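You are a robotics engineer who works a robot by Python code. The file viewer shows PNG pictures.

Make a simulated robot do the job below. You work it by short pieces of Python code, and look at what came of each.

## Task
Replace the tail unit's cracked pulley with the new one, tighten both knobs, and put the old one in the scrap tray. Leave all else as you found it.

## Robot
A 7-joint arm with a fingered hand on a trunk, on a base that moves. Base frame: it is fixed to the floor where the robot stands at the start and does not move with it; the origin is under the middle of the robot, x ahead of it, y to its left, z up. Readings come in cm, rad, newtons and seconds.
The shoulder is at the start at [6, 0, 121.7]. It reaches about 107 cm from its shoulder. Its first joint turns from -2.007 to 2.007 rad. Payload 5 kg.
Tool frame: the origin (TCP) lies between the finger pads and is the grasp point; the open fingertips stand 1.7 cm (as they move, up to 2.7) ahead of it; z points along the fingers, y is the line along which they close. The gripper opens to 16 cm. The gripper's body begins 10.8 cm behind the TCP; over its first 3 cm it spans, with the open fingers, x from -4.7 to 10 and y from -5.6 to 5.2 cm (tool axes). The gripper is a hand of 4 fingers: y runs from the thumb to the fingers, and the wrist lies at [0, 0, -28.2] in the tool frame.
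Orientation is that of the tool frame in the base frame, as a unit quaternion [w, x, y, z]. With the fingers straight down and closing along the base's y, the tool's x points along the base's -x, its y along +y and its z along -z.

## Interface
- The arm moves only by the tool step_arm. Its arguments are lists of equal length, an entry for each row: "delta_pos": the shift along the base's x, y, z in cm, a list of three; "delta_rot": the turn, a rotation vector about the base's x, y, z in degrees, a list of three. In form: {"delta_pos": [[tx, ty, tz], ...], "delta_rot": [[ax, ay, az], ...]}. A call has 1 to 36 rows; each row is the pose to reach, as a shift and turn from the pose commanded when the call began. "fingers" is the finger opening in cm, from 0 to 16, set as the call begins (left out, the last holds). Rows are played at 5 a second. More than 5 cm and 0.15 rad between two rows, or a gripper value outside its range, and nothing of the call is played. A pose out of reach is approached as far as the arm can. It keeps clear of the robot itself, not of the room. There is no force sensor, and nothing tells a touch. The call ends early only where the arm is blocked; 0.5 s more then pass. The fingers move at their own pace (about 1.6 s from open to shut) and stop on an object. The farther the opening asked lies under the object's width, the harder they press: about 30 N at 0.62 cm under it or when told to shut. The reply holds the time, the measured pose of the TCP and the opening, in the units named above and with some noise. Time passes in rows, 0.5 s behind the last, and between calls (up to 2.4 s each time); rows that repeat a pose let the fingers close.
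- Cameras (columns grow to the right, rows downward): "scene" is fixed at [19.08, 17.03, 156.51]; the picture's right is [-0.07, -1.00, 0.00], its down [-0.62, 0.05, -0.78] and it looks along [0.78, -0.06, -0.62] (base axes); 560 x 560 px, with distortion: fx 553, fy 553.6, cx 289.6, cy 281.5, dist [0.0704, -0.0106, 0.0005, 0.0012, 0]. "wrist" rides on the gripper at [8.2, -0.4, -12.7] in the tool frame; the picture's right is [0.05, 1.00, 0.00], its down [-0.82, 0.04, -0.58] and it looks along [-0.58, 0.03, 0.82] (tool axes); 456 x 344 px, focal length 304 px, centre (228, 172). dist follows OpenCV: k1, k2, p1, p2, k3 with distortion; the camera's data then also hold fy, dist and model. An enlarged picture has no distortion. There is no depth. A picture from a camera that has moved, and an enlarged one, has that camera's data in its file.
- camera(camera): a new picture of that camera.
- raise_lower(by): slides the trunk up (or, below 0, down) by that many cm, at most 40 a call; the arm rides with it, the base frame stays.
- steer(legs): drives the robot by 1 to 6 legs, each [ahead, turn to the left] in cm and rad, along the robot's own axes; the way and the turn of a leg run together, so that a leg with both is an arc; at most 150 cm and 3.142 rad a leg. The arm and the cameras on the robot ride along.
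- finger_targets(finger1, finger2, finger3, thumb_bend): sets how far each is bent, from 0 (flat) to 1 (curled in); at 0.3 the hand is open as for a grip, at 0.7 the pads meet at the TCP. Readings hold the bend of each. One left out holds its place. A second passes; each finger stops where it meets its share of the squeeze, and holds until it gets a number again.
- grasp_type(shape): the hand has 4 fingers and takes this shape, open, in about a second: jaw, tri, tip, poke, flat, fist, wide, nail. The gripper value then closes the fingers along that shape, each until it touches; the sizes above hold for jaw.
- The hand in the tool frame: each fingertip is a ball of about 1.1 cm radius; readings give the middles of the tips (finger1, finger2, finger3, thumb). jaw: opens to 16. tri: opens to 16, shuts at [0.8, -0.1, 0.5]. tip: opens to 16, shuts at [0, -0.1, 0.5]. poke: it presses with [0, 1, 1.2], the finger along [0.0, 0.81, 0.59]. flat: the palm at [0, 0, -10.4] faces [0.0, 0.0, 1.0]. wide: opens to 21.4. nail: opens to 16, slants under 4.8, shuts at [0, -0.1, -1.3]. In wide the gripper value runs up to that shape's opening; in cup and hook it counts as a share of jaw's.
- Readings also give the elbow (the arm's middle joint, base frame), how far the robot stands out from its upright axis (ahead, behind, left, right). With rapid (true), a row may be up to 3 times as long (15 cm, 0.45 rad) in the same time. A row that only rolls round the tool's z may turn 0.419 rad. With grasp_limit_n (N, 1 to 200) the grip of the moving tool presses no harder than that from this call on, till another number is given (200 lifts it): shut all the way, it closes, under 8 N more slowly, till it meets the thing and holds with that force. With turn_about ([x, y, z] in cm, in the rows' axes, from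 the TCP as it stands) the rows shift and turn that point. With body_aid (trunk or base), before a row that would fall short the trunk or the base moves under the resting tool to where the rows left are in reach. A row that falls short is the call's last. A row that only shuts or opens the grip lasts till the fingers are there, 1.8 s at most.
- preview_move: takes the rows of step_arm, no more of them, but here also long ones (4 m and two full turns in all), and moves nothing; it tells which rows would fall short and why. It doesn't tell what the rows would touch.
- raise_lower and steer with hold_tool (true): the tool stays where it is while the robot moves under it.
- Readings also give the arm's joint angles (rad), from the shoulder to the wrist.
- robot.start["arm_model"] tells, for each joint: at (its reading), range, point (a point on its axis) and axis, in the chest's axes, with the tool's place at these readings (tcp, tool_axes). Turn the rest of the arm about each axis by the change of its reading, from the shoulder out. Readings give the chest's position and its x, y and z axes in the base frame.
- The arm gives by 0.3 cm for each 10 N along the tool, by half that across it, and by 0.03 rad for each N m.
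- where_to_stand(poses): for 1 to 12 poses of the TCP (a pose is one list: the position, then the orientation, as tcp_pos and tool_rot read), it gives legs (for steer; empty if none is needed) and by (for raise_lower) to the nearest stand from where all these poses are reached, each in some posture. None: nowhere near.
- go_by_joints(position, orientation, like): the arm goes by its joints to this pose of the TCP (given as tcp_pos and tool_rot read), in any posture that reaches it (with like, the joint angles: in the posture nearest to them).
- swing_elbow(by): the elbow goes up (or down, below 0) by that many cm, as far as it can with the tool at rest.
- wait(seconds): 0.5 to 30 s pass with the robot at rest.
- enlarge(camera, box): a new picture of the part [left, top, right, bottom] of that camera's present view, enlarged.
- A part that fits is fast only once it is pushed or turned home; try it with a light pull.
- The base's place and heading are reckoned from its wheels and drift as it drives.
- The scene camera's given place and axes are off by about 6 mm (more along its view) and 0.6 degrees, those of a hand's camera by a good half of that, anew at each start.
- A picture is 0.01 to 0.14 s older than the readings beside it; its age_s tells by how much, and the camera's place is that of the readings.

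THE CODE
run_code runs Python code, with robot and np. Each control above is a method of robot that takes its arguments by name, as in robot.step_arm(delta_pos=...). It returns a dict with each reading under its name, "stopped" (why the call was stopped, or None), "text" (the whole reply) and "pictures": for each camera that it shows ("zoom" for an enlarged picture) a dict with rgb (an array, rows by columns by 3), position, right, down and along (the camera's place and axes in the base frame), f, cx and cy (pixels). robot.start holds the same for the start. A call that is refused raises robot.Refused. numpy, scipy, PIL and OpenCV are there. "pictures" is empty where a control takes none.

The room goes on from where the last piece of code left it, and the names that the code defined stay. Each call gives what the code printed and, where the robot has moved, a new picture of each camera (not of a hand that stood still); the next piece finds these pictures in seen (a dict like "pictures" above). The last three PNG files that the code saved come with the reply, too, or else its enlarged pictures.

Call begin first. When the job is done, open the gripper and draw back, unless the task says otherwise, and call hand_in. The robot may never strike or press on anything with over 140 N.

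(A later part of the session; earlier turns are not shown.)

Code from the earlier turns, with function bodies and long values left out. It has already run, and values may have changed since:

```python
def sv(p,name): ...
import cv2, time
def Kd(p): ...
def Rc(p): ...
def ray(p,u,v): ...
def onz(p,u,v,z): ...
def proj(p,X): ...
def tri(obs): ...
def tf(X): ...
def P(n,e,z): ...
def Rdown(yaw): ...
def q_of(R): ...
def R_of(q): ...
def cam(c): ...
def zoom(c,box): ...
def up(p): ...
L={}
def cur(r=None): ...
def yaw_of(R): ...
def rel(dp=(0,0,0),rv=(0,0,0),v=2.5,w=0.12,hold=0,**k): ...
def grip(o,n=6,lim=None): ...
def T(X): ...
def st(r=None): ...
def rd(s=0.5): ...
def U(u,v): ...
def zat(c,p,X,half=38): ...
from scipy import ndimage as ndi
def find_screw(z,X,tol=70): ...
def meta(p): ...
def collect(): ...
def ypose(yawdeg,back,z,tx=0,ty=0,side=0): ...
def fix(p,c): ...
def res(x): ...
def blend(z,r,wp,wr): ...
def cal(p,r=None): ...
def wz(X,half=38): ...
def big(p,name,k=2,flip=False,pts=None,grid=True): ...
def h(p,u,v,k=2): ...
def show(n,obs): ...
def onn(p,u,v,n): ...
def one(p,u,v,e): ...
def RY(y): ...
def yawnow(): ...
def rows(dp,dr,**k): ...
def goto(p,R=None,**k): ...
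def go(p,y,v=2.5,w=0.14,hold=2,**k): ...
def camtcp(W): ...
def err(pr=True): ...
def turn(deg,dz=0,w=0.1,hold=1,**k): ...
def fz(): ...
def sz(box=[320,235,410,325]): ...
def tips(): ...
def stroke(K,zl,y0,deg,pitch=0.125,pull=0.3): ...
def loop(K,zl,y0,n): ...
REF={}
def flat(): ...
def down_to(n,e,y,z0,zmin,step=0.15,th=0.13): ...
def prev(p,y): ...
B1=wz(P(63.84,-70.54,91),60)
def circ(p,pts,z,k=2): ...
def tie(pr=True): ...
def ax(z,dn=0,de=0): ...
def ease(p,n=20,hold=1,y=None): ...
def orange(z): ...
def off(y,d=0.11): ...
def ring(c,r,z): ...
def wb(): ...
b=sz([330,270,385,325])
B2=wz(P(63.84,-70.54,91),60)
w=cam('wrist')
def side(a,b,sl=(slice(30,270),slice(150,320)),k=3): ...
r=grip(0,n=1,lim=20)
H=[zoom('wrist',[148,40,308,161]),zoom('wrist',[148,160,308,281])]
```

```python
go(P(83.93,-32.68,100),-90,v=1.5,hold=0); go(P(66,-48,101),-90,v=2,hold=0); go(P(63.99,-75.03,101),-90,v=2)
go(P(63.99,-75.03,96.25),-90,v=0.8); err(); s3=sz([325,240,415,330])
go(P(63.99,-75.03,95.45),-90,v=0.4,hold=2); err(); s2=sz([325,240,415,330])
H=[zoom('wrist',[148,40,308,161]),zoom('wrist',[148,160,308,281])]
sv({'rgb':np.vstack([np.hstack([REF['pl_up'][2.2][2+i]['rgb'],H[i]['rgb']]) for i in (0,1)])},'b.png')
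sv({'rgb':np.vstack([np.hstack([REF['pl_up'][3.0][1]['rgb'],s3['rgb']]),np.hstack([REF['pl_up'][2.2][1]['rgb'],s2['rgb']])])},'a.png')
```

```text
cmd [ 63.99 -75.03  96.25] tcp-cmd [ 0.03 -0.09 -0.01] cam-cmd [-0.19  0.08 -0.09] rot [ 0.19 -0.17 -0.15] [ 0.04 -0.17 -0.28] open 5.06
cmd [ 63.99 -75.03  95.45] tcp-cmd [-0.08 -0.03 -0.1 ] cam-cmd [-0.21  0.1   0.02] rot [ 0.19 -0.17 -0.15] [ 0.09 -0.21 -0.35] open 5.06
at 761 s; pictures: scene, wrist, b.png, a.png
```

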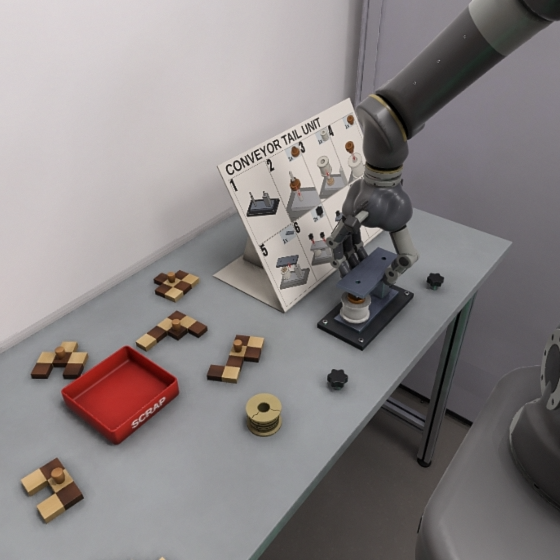

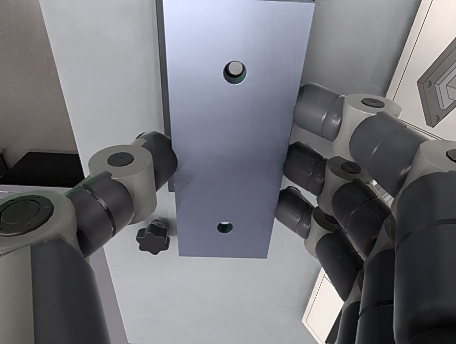

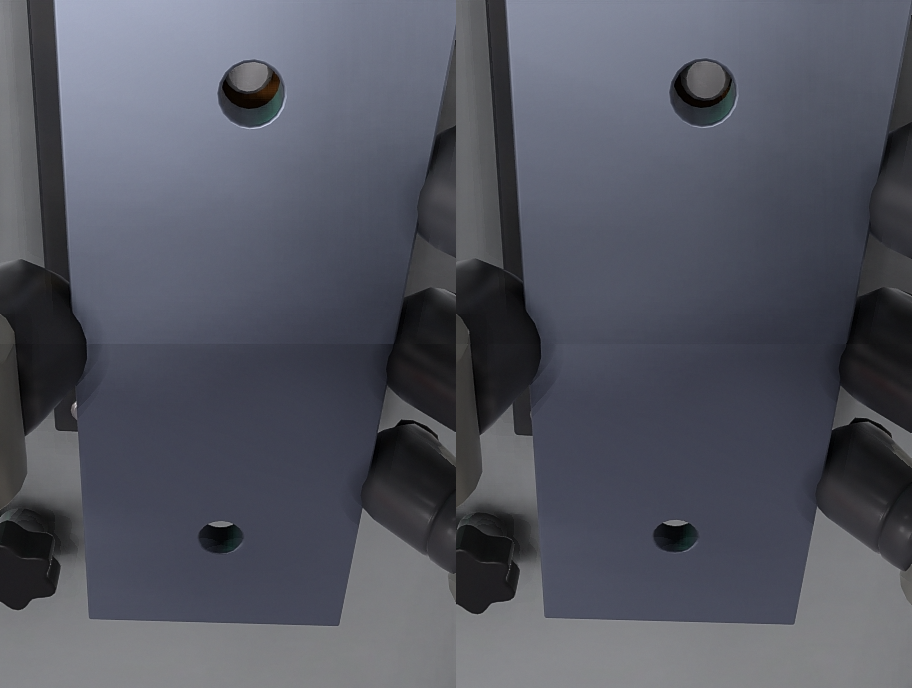

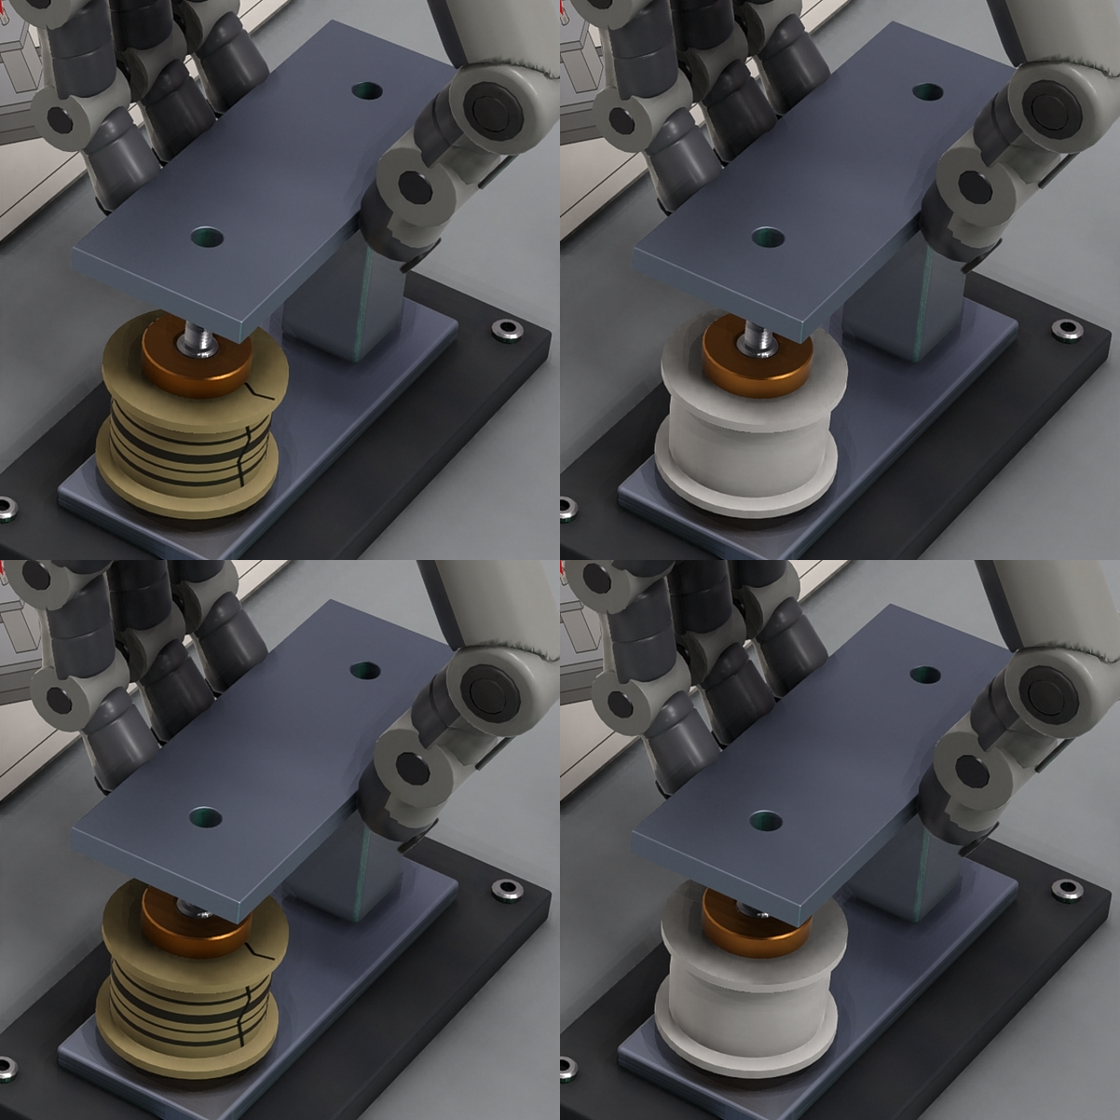

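```python
for zz in (95.2,95.0,94.8,94.5,94.2,93.9,93.6,93.4,93.25,93.1,92.95):
    go(P(64.0,-75.04,zz),-90,v=0.3,hold=1); e=err()
    if (e[2]+e[5])/2>0.14: break
H=[zoom('wrist',[148,40,308,161]),zoom('wrist',[148,160,308,281])]
sv({'rgb':np.vstack([np.hstack([REF['pl_seat'][2+i]['rgb'],H[i]['rgb']]) for i in (0,1)])},'b.png')
sv({'rgb':np.hstack([REF['pl_seat'][1]['rgb'],sz([325,240,415,330])['rgb']])},'a.png')
```

```text
cmd [ 64.   -75.04  95.2 ] tcp-cmd [-0.07  0.11 -0.12] cam-cmd [-0.09  0.07  0.02] rot [ 0.19 -0.17 -0.15] [ 0.16 -0.25 -0.18] open 5.06
cmd [ 64.   -75.04  95.  ] tcp-cmd [ 0.01  0.03 -0.14] cam-cmd [-0.05  0.18 -0.09] rot [ 0.19 -0.17 -0.15] [ 0.15 -0.18 -0.23] open 5.06
cmd [ 64.   -75.04  94.8 ] tcp-cmd [-0.12  0.06 -0.04] cam-cmd [-0.03  0.01  0.04] rot [ 0.19 -0.17 -0.15] [ 0.16 -0.18 -0.26] open 5.06
cmd [ 64.   -75.04  94.5 ] tcp-cmd [-0.13  0.04 -0.03] cam-cmd [-0.09 -0.02  0.  ] rot [ 0.19 -0.17 -0.15] [ 0.11 -0.15 -0.2 ] open 5.06
cmd [ 64.   -75.04  94.2 ] tcp-cmd [-0.03  0.08  0.  ] cam-cmd [-0.11  0.   -0.04] rot [ 0.19 -0.17 -0.15] [ 0.16 -0.1  -0.27] open 5.06
cmd [ 64.   -75.04  93.9 ] tcp-cmd [ 0.03  0.01 -0.06] cam-cmd [-0.13  0.09 -0.02] rot [ 0.19 -0.17 -0.15] [ 0.23 -0.22 -0.3 ] open 5.06
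cmd [ 64.   -75.04  93.6 ] tcp-cmd [ 0.04 -0.05  0.03] cam-cmd [-0.13  0.03  0.11] rot [ 0.19 -0.17 -0.15] [ 0.14 -0.13 -0.18] open 5.06
cmd [ 64.   -75.04  93.4 ] tcp-cmd [-0.02 -0.01  0.03] cam-cmd [-0.12  0.13  0.02] rot [ 0.19 -0.17 -0.15] [ 0.23 -0.28 -0.22] open 5.06
cmd [ 64.   -75.04  93.25] tcp-cmd [-0.09 -0.05  0.  ] cam-cmd [-0.06  0.11  0.02] rot [ 0.19 -0.17 -0.15] [ 0.17 -0.29 -0.25] open 5.06
cmd [ 64.   -75.04  93.1 ] tcp-cmd [-0.09 -0.04  0.13] cam-cmd [-0.06  0.11  0.14] rot [ 0.08 -0.21 -0.15] [ 0.12 -0.32 -0.25] open 5.06
cmd [ 64.   -75.04  92.95] tcp-cmd [-0.05 -0.08  0.19] cam-cmd [-0.06  0.06  0.3 ] rot [ 0.08 -0.21 -0.15] [ 0.11 -0.3  -0.3 ] open 5.06
at 767 s; pictures: scene, wrist, b.png, a.png
```

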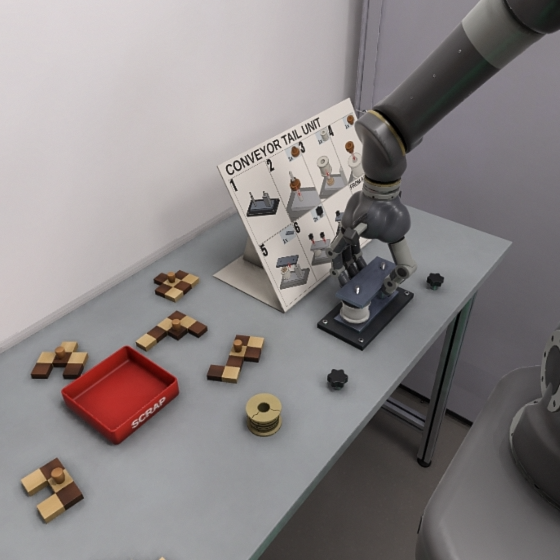

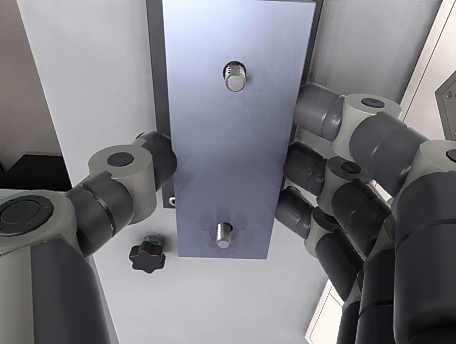

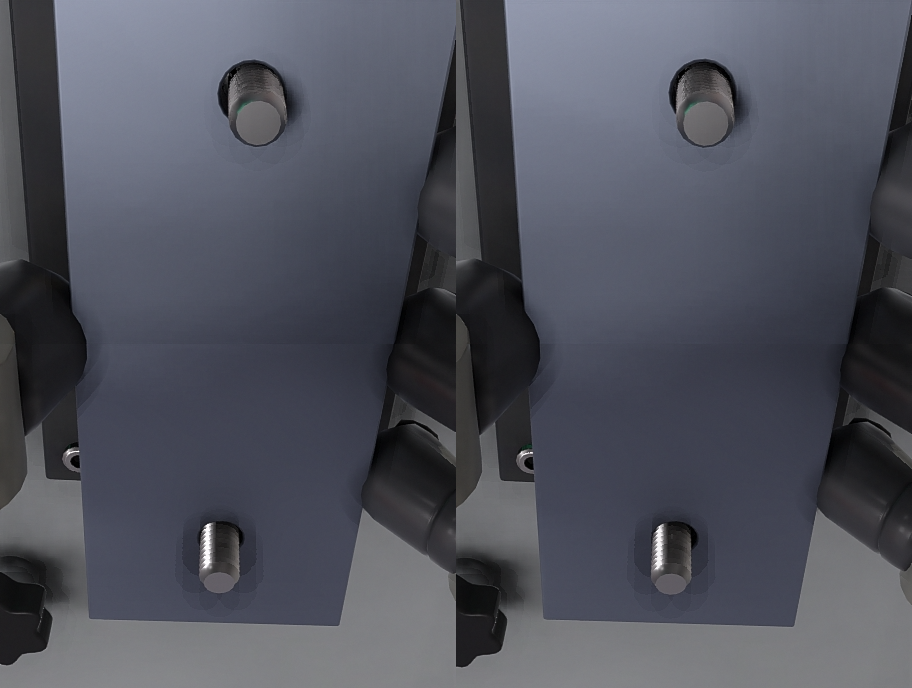

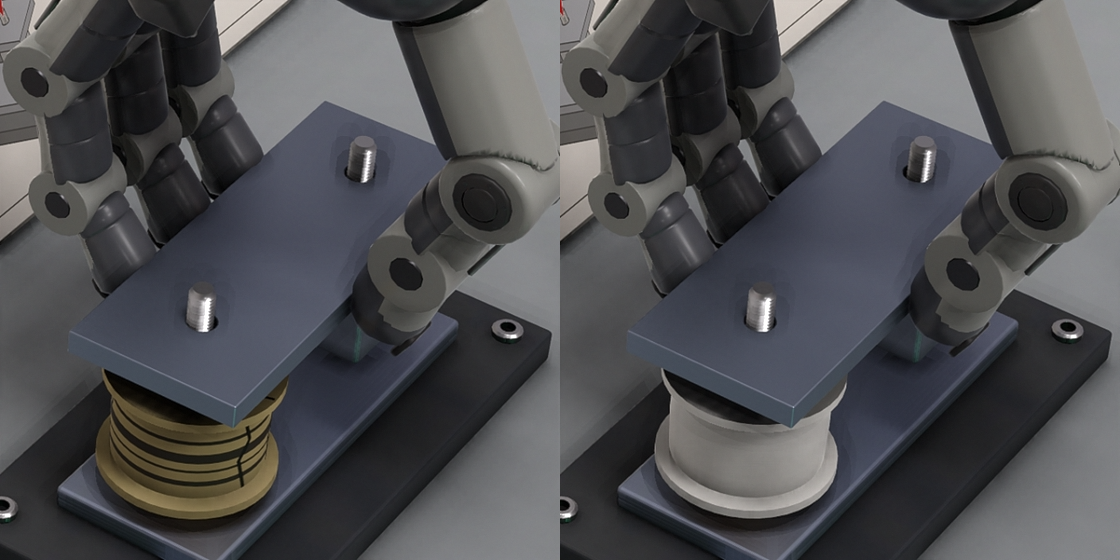

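```python
go(P(64.0,-75.04,93.2),-90,v=0.3,hold=1); grip(7,n=5,lim=200)
go(P(64.0,-75.04,98),-90,v=1.5,hold=0); go(P(64.0,-75.04,104),-90)
r=robot.grasp_type(shape='tip'); L['r']=r; grip(5,n=8); tips()
go(P(57,-90,103),-263.7); go(P(57,-90,91),-263.7); err()
z=wz(P(57,-90,87.3),70); big(z,'a.png',pts=[P(57,-90,87.35)])
go(P(57,-90,87.3),-263.7,v=0.8); err()
sv({'rgb':np.hstack([REF['KB_hand']['rgb'],REF['KB_table']['rgb'],fz()['rgb']])},'b.png')
```

```text
tips [-0.06, 3.52, 0.65] [0.02, -3.87, 0.51] idle [12.22, -1.3] [12.41, -1.47]
cmd [ 57. -90.  91.] tcp-cmd [-0.11  0.1  -0.02] cam-cmd [-0.11 -0.01 -0.12] rot [-0.09  0.21  0.11] [-0.18  0.11  0.13] open 5.05
cmd [ 57.  -90.   87.3] tcp-cmd [-0.13 -0.01  0.1 ] cam-cmd [-0.08  0.1  -0.09] rot [-0.09  0.21  0.11] [-0.19  0.11  0.08] open 5.05
at 785 s; pictures: scene, wrist, a.png, b.png
```

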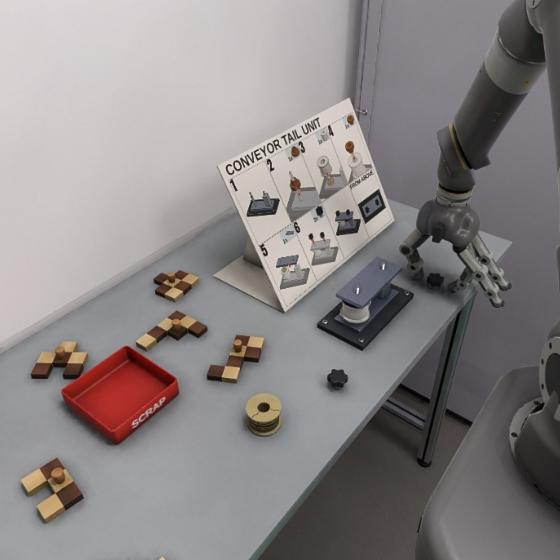

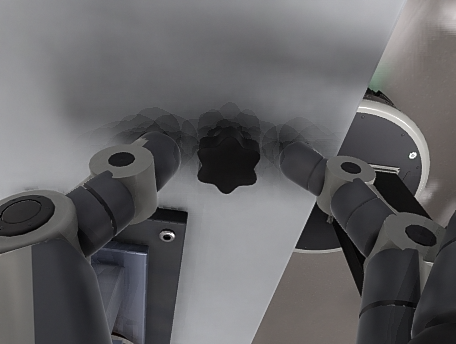

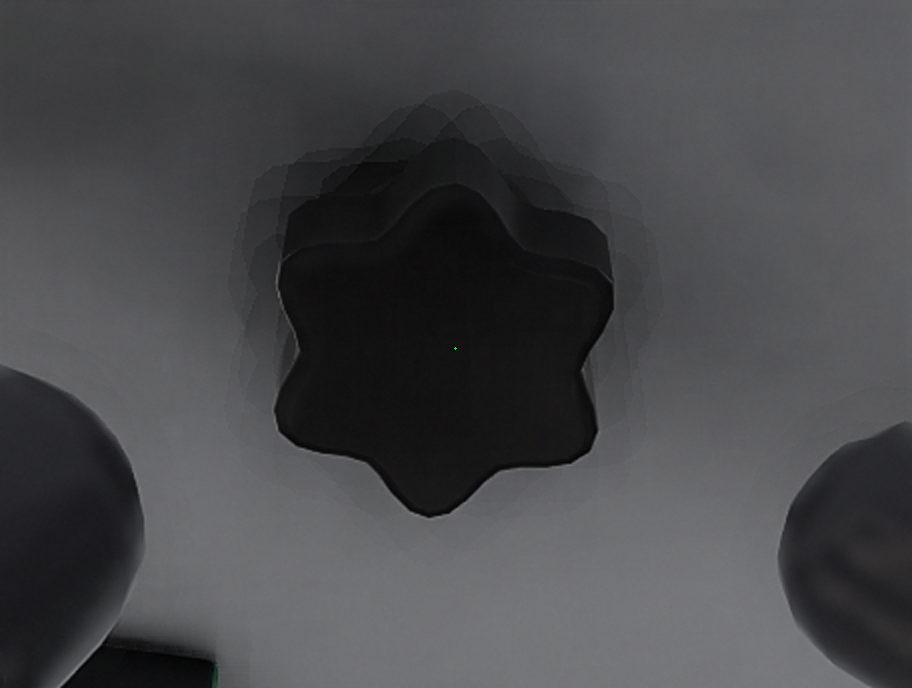

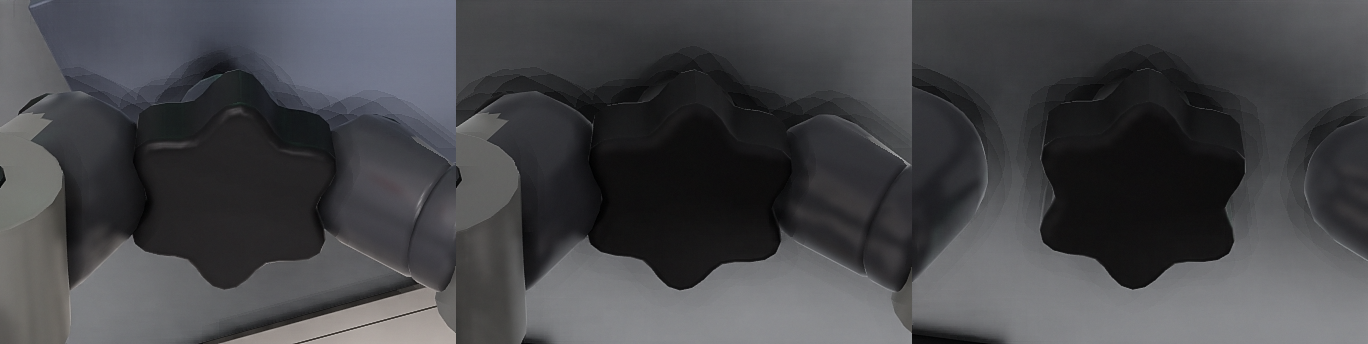

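```python
grip(0,n=1); flat(); tips(); i0=fz()
go(P(57,-90,90),-263.7,v=0.8,hold=0); go(P(57,-90,101),-263.7,hold=0)
go(P(63.84,-79.52,101),-23.7); go(P(63.88,-79.52,97.3),-23.7,v=0.8); rd(); err(); tips(); d=tie()
sv({'rgb':np.hstack([REF['KB_hand']['rgb'],i0['rgb'],fz()['rgb']])},'b.png'); sv(sz([355,230,415,290]),'a.png')
```

```text
tips [-0.04, 2.07, 0.59] [0.05, -2.4, 0.37] idle [12.63, -1.59] [12.65, -1.58]
cmd [ 63.88 -79.52  97.3 ] tcp-cmd [ 0.05 -0.01 -0.1 ] cam-cmd [-0.09  0.06 -0.01] rot [0.16 0.03 0.2 ] [ 0.07 -0.02  0.05] open 14.05
tips [-0.04, 2.07, 0.59] [0.05, -2.4, 0.37] idle [12.63, -1.59] [12.65, -1.58]
tie [[-0.01, 0.04]]
at 799 s; pictures: scene, wrist, b.png, a.png
```

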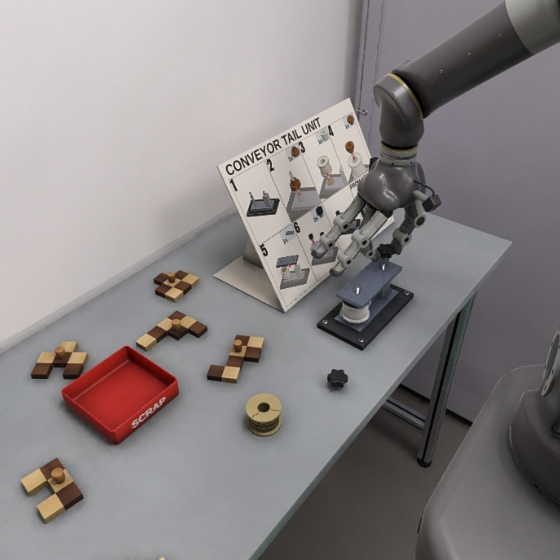

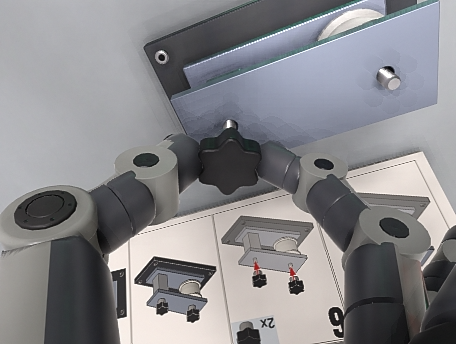

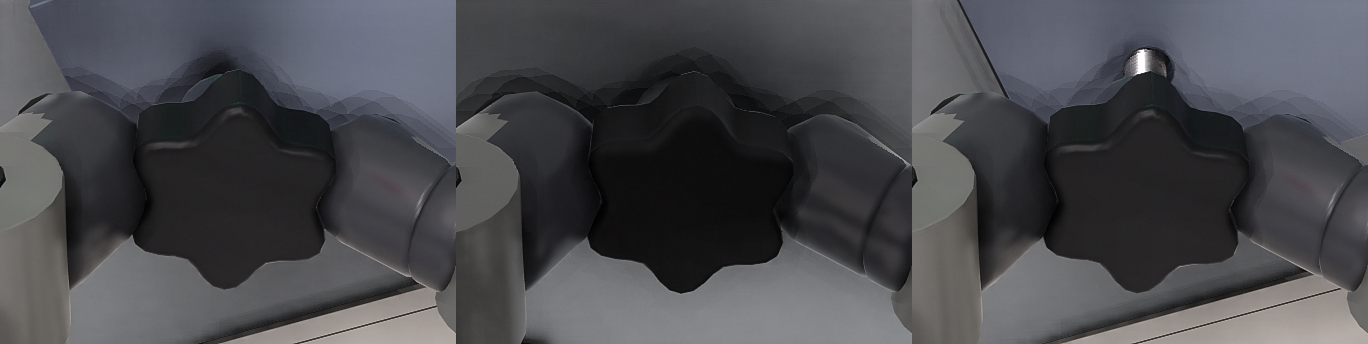

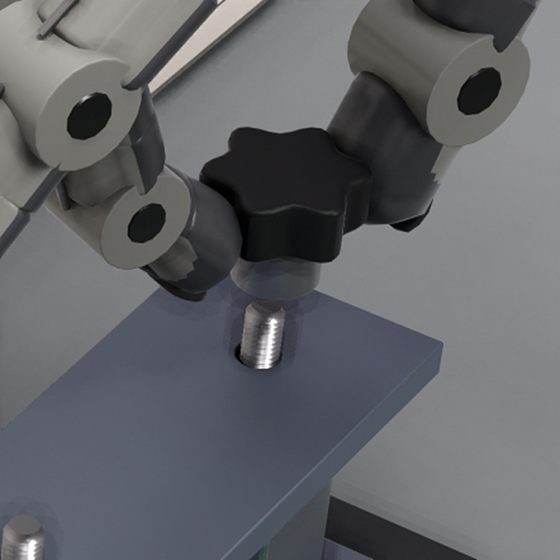

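```python
kn,ke=63.97,-79.5
go(P(kn,ke,96.9),-23.7,v=0.3,hold=2); a=sz([355,230,415,290])
for zz in (96.7,96.5,96.35,96.2,96.05,95.9,95.75,95.6):
    go(P(kn,ke,zz),-23.7,v=0.3,hold=1); e=err()
    if (e[2]+e[5])/2>0.13: break
sv({'rgb':np.hstack([a['rgb'],sz([355,230,415,290])['rgb']])},'a.png'); sv(fz(),'b.png')
```

```text
cmd [ 63.97 -79.5   96.7 ] tcp-cmd [-0.04  0.01  0.06] cam-cmd [-0.1  -0.01 -0.04] rot [0.16 0.03 0.2 ] [0.05 0.02 0.12] open 14.05
cmd [ 63.97 -79.5   96.5 ] tcp-cmd [-0.1  -0.06  0.03] cam-cmd [-0.11 -0.14 -0.05] rot [0.16 0.03 0.2 ] [0.05 0.06 0.05] open 14.05
cmd [ 63.97 -79.5   96.35] tcp-cmd [-0.05 -0.05 -0.08] cam-cmd [-0.15  0.13 -0.18] rot [ 0.09 -0.07  0.2 ] [0.04 0.06 0.1 ] open 14.05
cmd [ 63.97 -79.5   96.2 ] tcp-cmd [-0.01 -0.09 -0.15] cam-cmd [-0.11  0.02 -0.12] rot [0.16 0.03 0.2 ] [0.28 0.12 0.15] open 14.05
cmd [ 63.97 -79.5   96.05] tcp-cmd [ 0.   -0.07  0.01] cam-cmd [-0.23 -0.03 -0.11] rot [0.16 0.03 0.2 ] [0.11 0.14 0.09] open 14.05
cmd [ 63.97 -79.5   95.9 ] tcp-cmd [-0.03  0.07 -0.11] cam-cmd [-0.19 -0.02 -0.12] rot [0.16 0.03 0.2 ] [0.12 0.13 0.1 ] open 14.05
cmd [ 63.97 -79.5   95.75] tcp-cmd [-0.09  0.07  0.01] cam-cmd [-0.06  0.04  0.1 ] rot [ 0.25 -0.04  0.2 ] [ 0.29 -0.02  0.04] open 14.06
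cmd [ 63.97 -79.5   95.6 ] tcp-cmd [-0.09  0.07  0.14] cam-cmd [-0.06  0.04  0.22] rot [ 0.35 -0.11  0.09] [ 0.31 -0.09  0.03] open 14.05
at 804 s; pictures: scene, wrist, a.png, b.png
```

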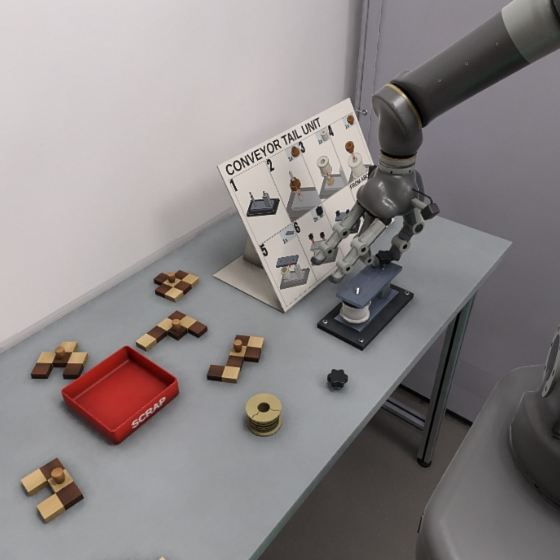

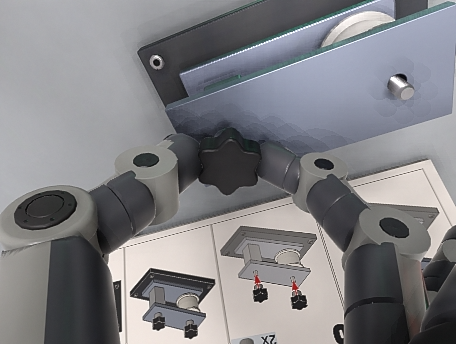

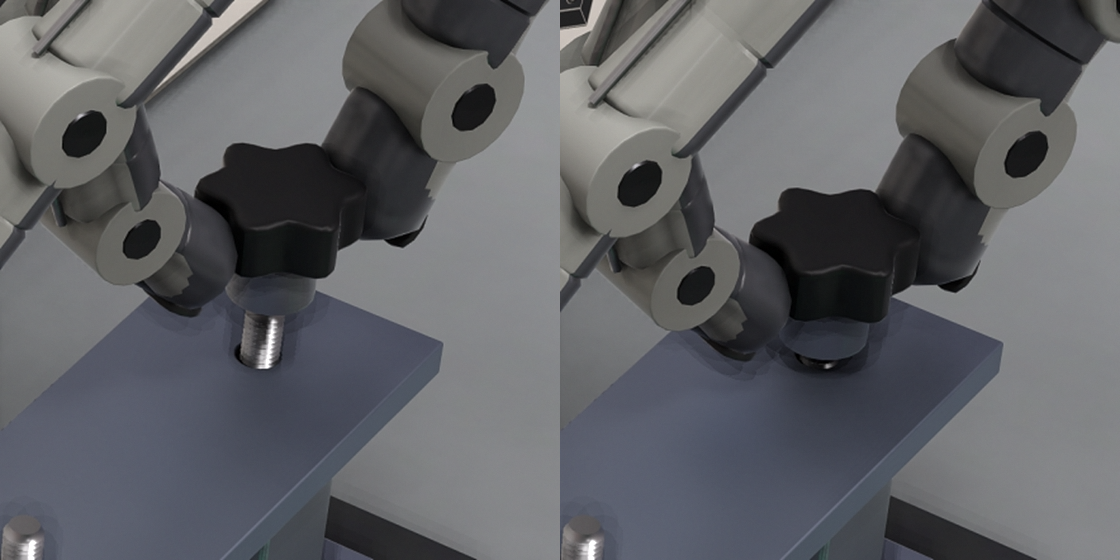

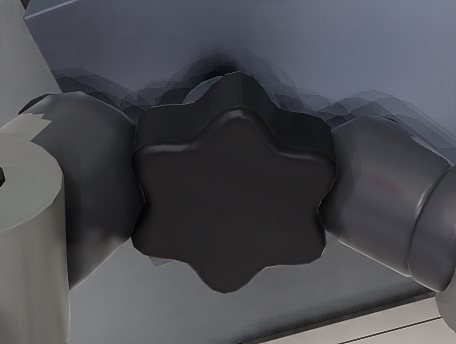

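```python
go(P(63.9,-79.51,95.65),-23.7,v=0.3,hold=1)
ims=[]
for i in range(4):
    turn(-60,dz=-0.021,w=0.12); err(); ims.append(fz()['rgb'])
tips(); a=sz([355,230,415,290])
rel([0,0,0.45],v=0.2,hold=2); err(); b=sz([355,230,415,290])
rel([0,0,-0.3],hold=1)
sv({'rgb':np.hstack([a['rgb'],b['rgb']])},'a.png'); sv({'rgb':np.hstack(ims)},'b.png')
```

```text
cmd [ 63.9  -79.51  95.63] tcp-cmd [ 0.08  0.02 -0.06] cam-cmd [0.07 0.01 0.08] rot [-0.12 -0.3  -0.04] [-0.2  -0.38  0.07] open 14.05
cmd [ 63.9  -79.51  95.61] tcp-cmd [-0.02 -0.14  0.05] cam-cmd [-0.06  0.07  0.12] rot [-0.26 -0.32  0.06] [-0.33 -0.3  -0.01] open 14.05
cmd [ 63.9  -79.51  95.59] tcp-cmd [-0.16 -0.13  0.03] cam-cmd [-0.2   0.    0.03] rot [-0.51  0.08 -0.27] [-0.58  0.08 -0.17] open 14.05
cmd [ 63.9  -79.51  95.57] tcp-cmd [-0.1  -0.03 -0.04] cam-cmd [-0.13  0.05  0.18] rot [-0.04  0.36 -0.51] [-0.03  0.3  -0.49] open 14.05
tips [-0.04, 2.07, 0.59] [0.05, -2.4, 0.37] idle [12.63, -1.59] [12.65, -1.58]
cmd [ 63.9  -79.51  96.02] tcp-cmd [-0.09  0.03 -0.38] cam-cmd [-0.12  0.08 -0.31] rot [ 0.17  0.45 -0.15] [ 0.09  0.42 -0.2 ] open 14.06
at 815 s; pictures: scene, wrist, a.png, b.png
```

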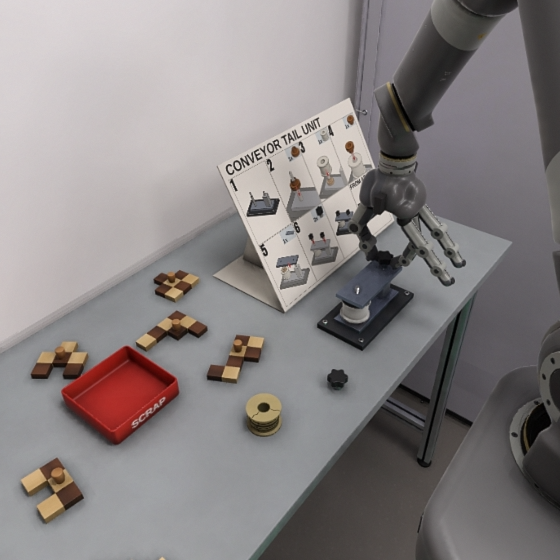

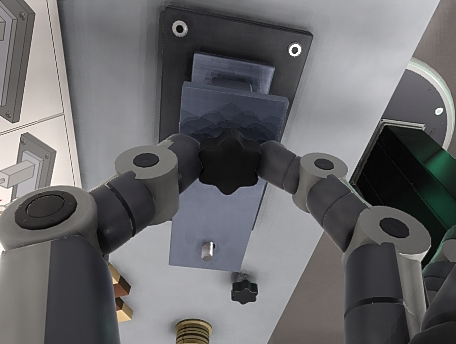

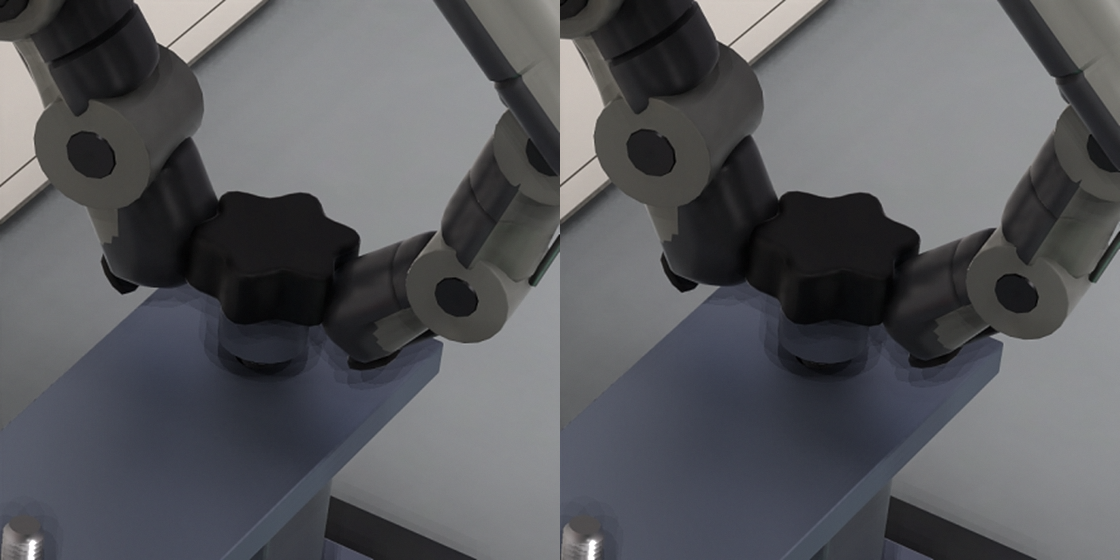

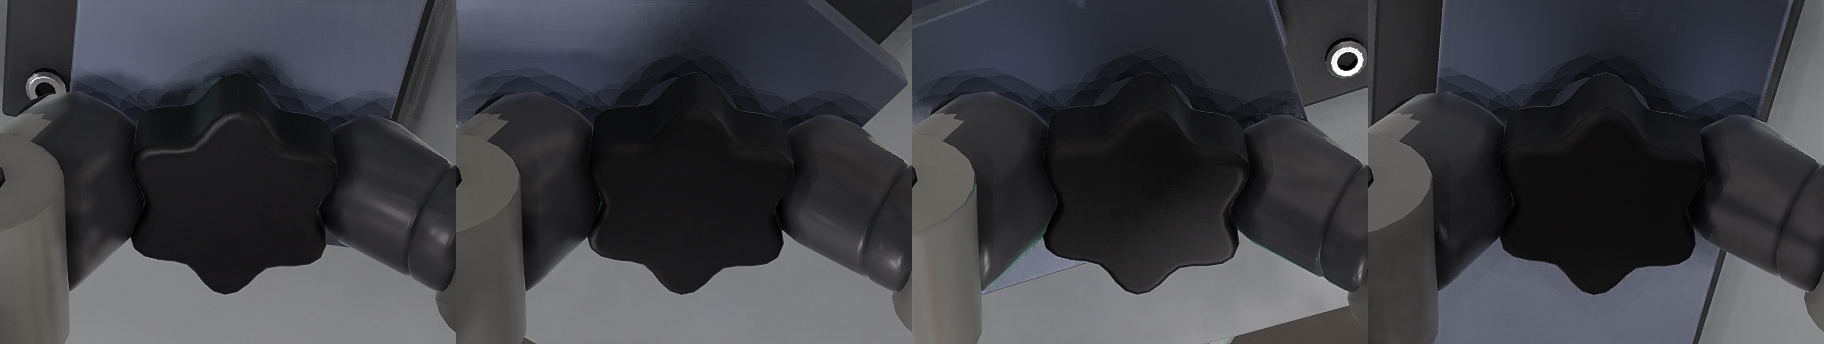

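```python
def gap(): f=L['r']['fingertips']; return f[1][1]-f[3][1]
def tight_stroke(K,zl,y0,deg=240,step=20):
    grip(5.0,n=5)
    go(np.r_[K[:2],zl[0]+2.0],yawnow(),hold=0)
    go(np.r_[K[:2],zl[0]+2.0],y0,w=0.35,hold=1)
    go(np.r_[K[:2],zl[0]],y0,v=1,hold=1)
    grip(0,n=1); flat(); tips(); g0=gap(); log=[]
    for i in range(int(deg/step)):
        dz=-0.125*step/360; turn(-step,dz=dz,w=0.09,hold=1); zl[0]+=dz
        e=err(False); lag=(e[8]+e[11])/2; log.append((round(lag,2),round(gap()-g0,2),round((e[2]+e[5])/2,2)))
        if lag>0.75 or gap()-g0>0.35:
            print([tuple(map(float,l)) for l in log]); print('RESIST at',(i+1)*step); return True
    print([tuple(map(float,l)) for l in log]); return False
KB2=P(63.88,-79.52,0); zB=[95.78]
ims=[]
for k in range(3):
    t_=tight_stroke(KB2,zB,-23.7); ims.append(sz([355,230,415,290])['rgb'])
    if t_: break
sv({'rgb':np.hstack(ims)},'a.png'); sv(fz(),'b.png'); print(zB)
```

```text
tips [-0.03, 2.34, 0.5] [-0.03, -2.39, 0.37] idle [12.54, -1.55] [12.65, -1.57]
[(-0.19, -0.09, -0.21), (-0.46, -0.09, -0.18), (-0.15, -0.06, -0.18), (-0.16, -0.06, -0.16), (0.15, 0.0, -0.12), (0.18, 0.0, -0.09), (0.13, 0.0, -0.06), (-0.04, 0.0, -0.11), (0.14, 0.0, -0.15), (0.32, 0.0, -0.14), (-0.25, 0.0, -0.05), (-0.01, 0.0, 0.0)]
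tips [0.01, 2.16, 0.5] [-0.03, -2.56, 0.28] idle [12.12, -1.18] [12.6, -1.55]
[(0.02, 0.0, -0.07), (-0.14, 0.0, -0.11), (0.11, 0.0, -0.0), (-0.06, 0.0, -0.1), (-0.16, 0.0, -0.05), (-0.05, -0.11, -0.08), (-0.07, -0.11, -0.07), (0.04, -0.11, -0.08), (-0.17, -0.11, -0.08), (-0.2, -0.11, -0.04), (0.01, 0.0, -0.1), (0.01, -0.09, -0.07)]
tips [0.04, 2.16, 0.52] [0.03, -2.49, 0.28] idle [12.56, -1.6] [12.67, -1.7]
[(0.24, 0.0, -0.14), (0.13, 0.0, -0.2), (0.09, 0.0, -0.09), (-0.34, 0.0, -0.13), (-0.12, 0.0, -0.16), (-0.11, 0.0, -0.12), (0.07, 0.03, -0.15), (0.13, 0.03, -0.09), (0.2, 0.03, -0.11), (0.07, 0.03, -0.16), (-0.14, 0.03, -0.19), (-0.14, 0.03, -0.22)]
[95.53000000000006]
at 892 s; pictures: scene, wrist, a.png, b.png
```

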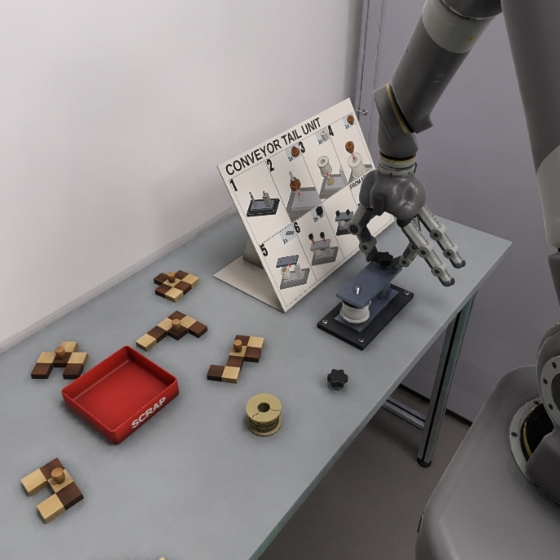

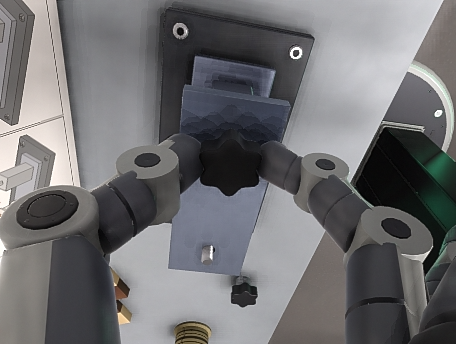

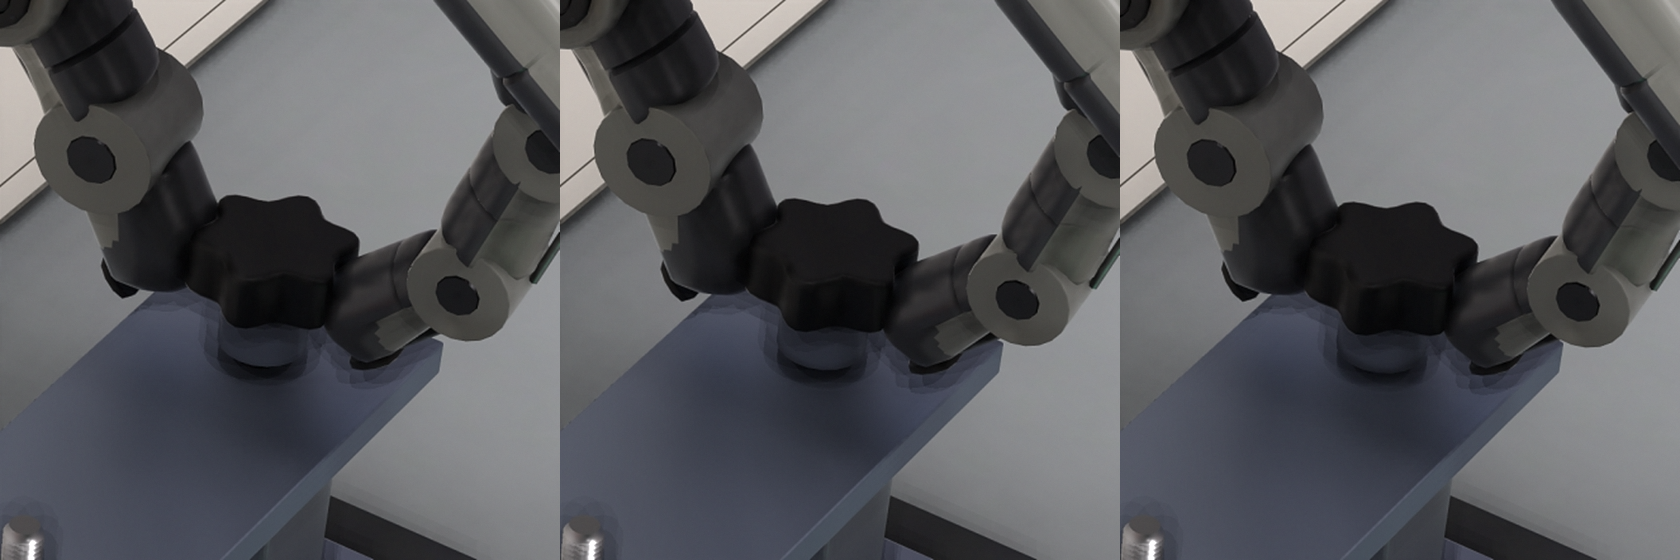

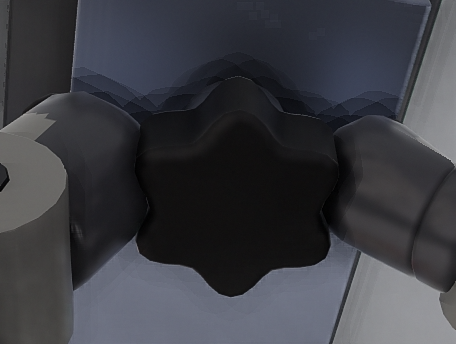

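```python
zB[0]+=0.08
ims=[]
for k in range(3):
    t_=tight_stroke(KB2,zB,-23.7,step=15); ims.append(sz([355,230,415,290])['rgb'])
    if t_: break
sv({'rgb':np.hstack(ims)},'a.png'); sv(fz(),'b.png'); print(zB); st()
```

```text
tips [-0.06, 2.2, 0.59] [0.01, -2.55, 0.35] idle [12.63, -1.63] [12.65, -1.74]
[(-0.31, 0.0, -0.16), (-0.06, 0.0, -0.13), (-0.07, 0.0, -0.12), (0.19, 0.0, -0.15), (-0.13, 0.0, -0.15), (-0.35, 0.0, -0.09), (0.03, 0.0, -0.05), (-0.21, 0.0, -0.1), (-0.33, 0.0, -0.16), (-0.43, 0.0, -0.1), (-0.03, 0.0, -0.04), (-0.11, 0.0, -0.14), (-0.22, 0.0, -0.1), (0.12, 0.0, -0.14), (-0.02, 0.0, -0.1), (-0.03, 0.0, -0.06)]
tips [-0.05, 2.18, 0.64] [-0.01, -2.51, 0.45] idle [12.55, -1.55] [12.69, -1.72]
[(0.06, 0.0, -0.27), (0.01, 0.0, -0.25), (-0.22, 0.0, -0.21), (-0.24, 0.0, -0.23), (-0.09, 0.0, -0.29), (0.01, 0.0, -0.31), (-0.08, 0.0, -0.27), (0.01, 0.0, -0.24), (-0.19, 0.0, -0.23), (0.11, 0.0, -0.25), (-0.13, 0.0, -0.29), (-0.02, 0.0, -0.31), (-0.14, 0.0, -0.34), (0.17, 0.0, -0.33), (-0.03, 0.0, -0.27), (-0.04, 0.0, -0.31)]
tips [-0.01, 2.12, 0.58] [0.09, -2.5, 0.29] idle [12.42, -1.31] [12.3, -1.39]
[(-0.0, 0.0, -0.35), (0.15, 0.0, -0.36), (0.07, 0.0, -0.35), (0.11, 0.0, -0.36), (0.29, 0.0, -0.38), (0.68, 0.0, -0.33), (0.55, 0.0, -0.29), (0.67, 0.0, -0.35), (1.11, 0.0, -0.3)]
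RESIST at 135
[95.39645833333358]
t 965.4 nez [ 63.72 -79.61  95.12] yaw-TH -157.6 zax [ 0.005 -0.003 -1.   ] open 14.01 q [0.887, 0.6, 0.187, 1.843, -0.374, 0.819, 0.377] elb [ 40.4 -63.2 150.6]
at 965 s; pictures: scene, wrist, a.png, b.png
```

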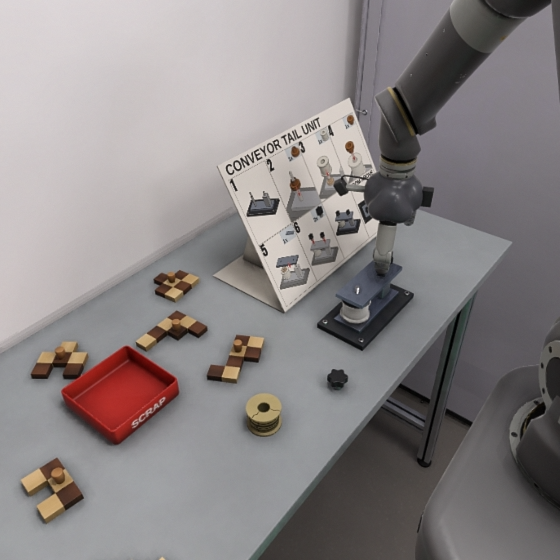

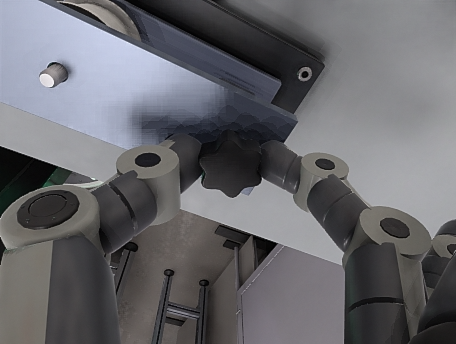

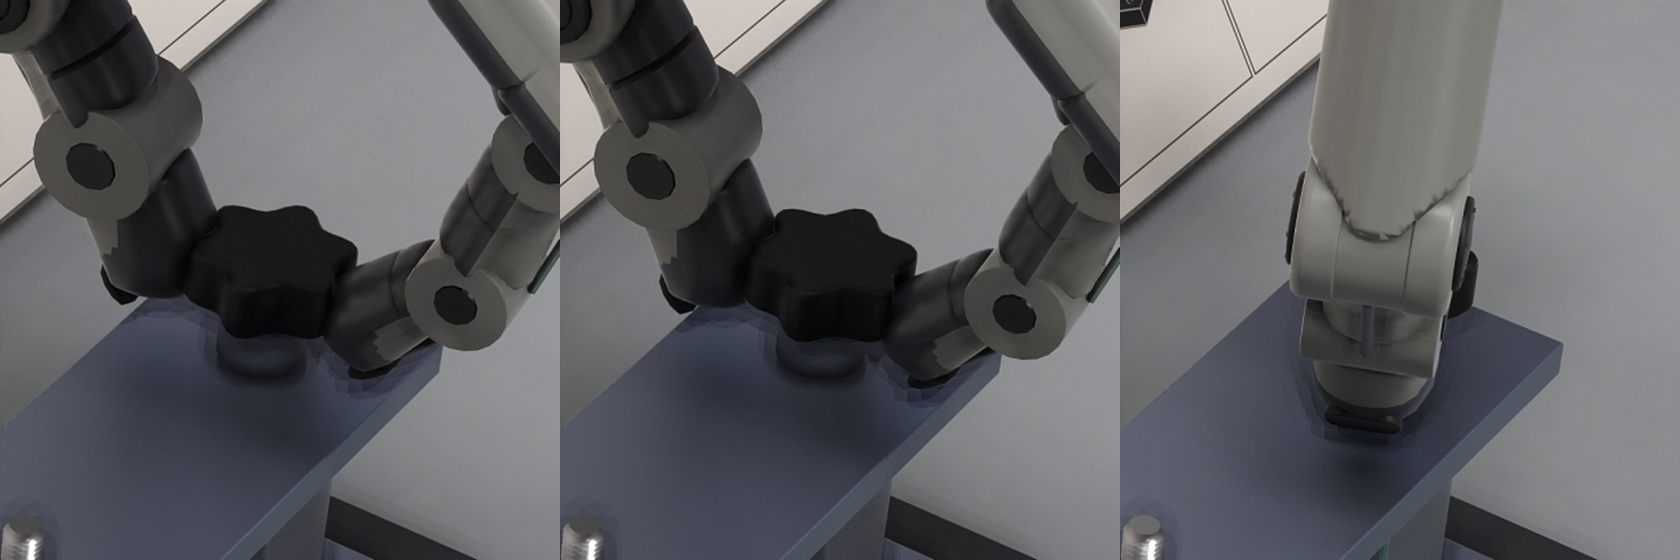

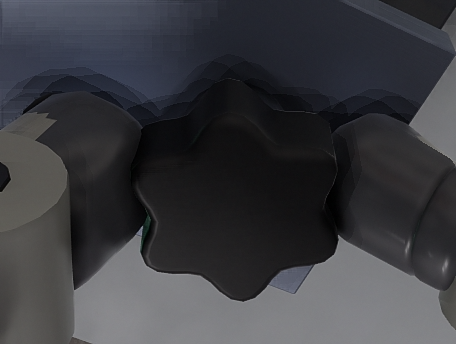

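```python
def lobe(z=None):
    z=z or fz(); g=cv2.cvtColor(np.asarray(z['rgb']).astype('uint8'),cv2.COLOR_RGB2GRAY)
    m=g[255:330,170:310]<48
    m=ndi.binary_opening(m,iterations=1); lab,n=ndi.label(m); 
    if n==0: return None
    k=np.argmax(np.bincount(lab.ravel())[1:])+1; yy,xx=np.nonzero(lab==k); s=yy>yy.max()-10
    return round(float(np.degrees(np.arctan2(xx[s].mean()+170-229,108))),1),int(yy.max()+255)
print(lobe()); ims=[]
for i in range(4):
    turn(-5,w=0.04,hold=2); e=err(); z=fz(); print(gap(),lobe(z)); ims.append(z['rgb'])
    if gap()>5.1: break
sv({'rgb':np.hstack(ims)},'b.png'); st()
```

```text
(7.8, 300)
cmd [ 63.88 -79.52  95.4 ] tcp-cmd [-0.16 -0.08 -0.27] cam-cmd [-0.05  0.07 -0.26] rot [-0.36 -0.02  0.99] [-0.35 -0.05  0.96] open 14.01
4.62 (11.8, 300)
cmd [ 63.88 -79.52  95.4 ] tcp-cmd [-0.16 -0.08 -0.27] cam-cmd [-0.06 -0.01 -0.32] rot [-0.18 -0.18  1.26] [-0.25 -0.14  1.25] open 14.0
4.62 (12.9, 300)
cmd [ 63.88 -79.52  95.4 ] tcp-cmd [-0.16 -0.08 -0.27] cam-cmd [-0.11  0.01 -0.27] rot [-0.21  0.08  1.28] [-0.17 -0.11  1.18] open 14.01
4.62 (13.5, 300)
cmd [ 63.88 -79.52  95.4 ] tcp-cmd [-0.16 -0.08 -0.26] cam-cmd [-0.19  0.08 -0.26] rot [-0.35 -0.22  1.42] [-0.22 -0.27  1.37] open 14.04
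4.62 (15.1, 298)
t 969.7 nez [ 63.72 -79.6   95.14] yaw-TH -177.3 zax [ 0.004 -0.006 -1.   ] open 14.04 q [0.813, 0.595, 0.098, 1.841, -0.3, 0.817, 0.665] elb [ 41.5 -62.1 150.6]
at 970 s; pictures: scene, wrist, b.png
```

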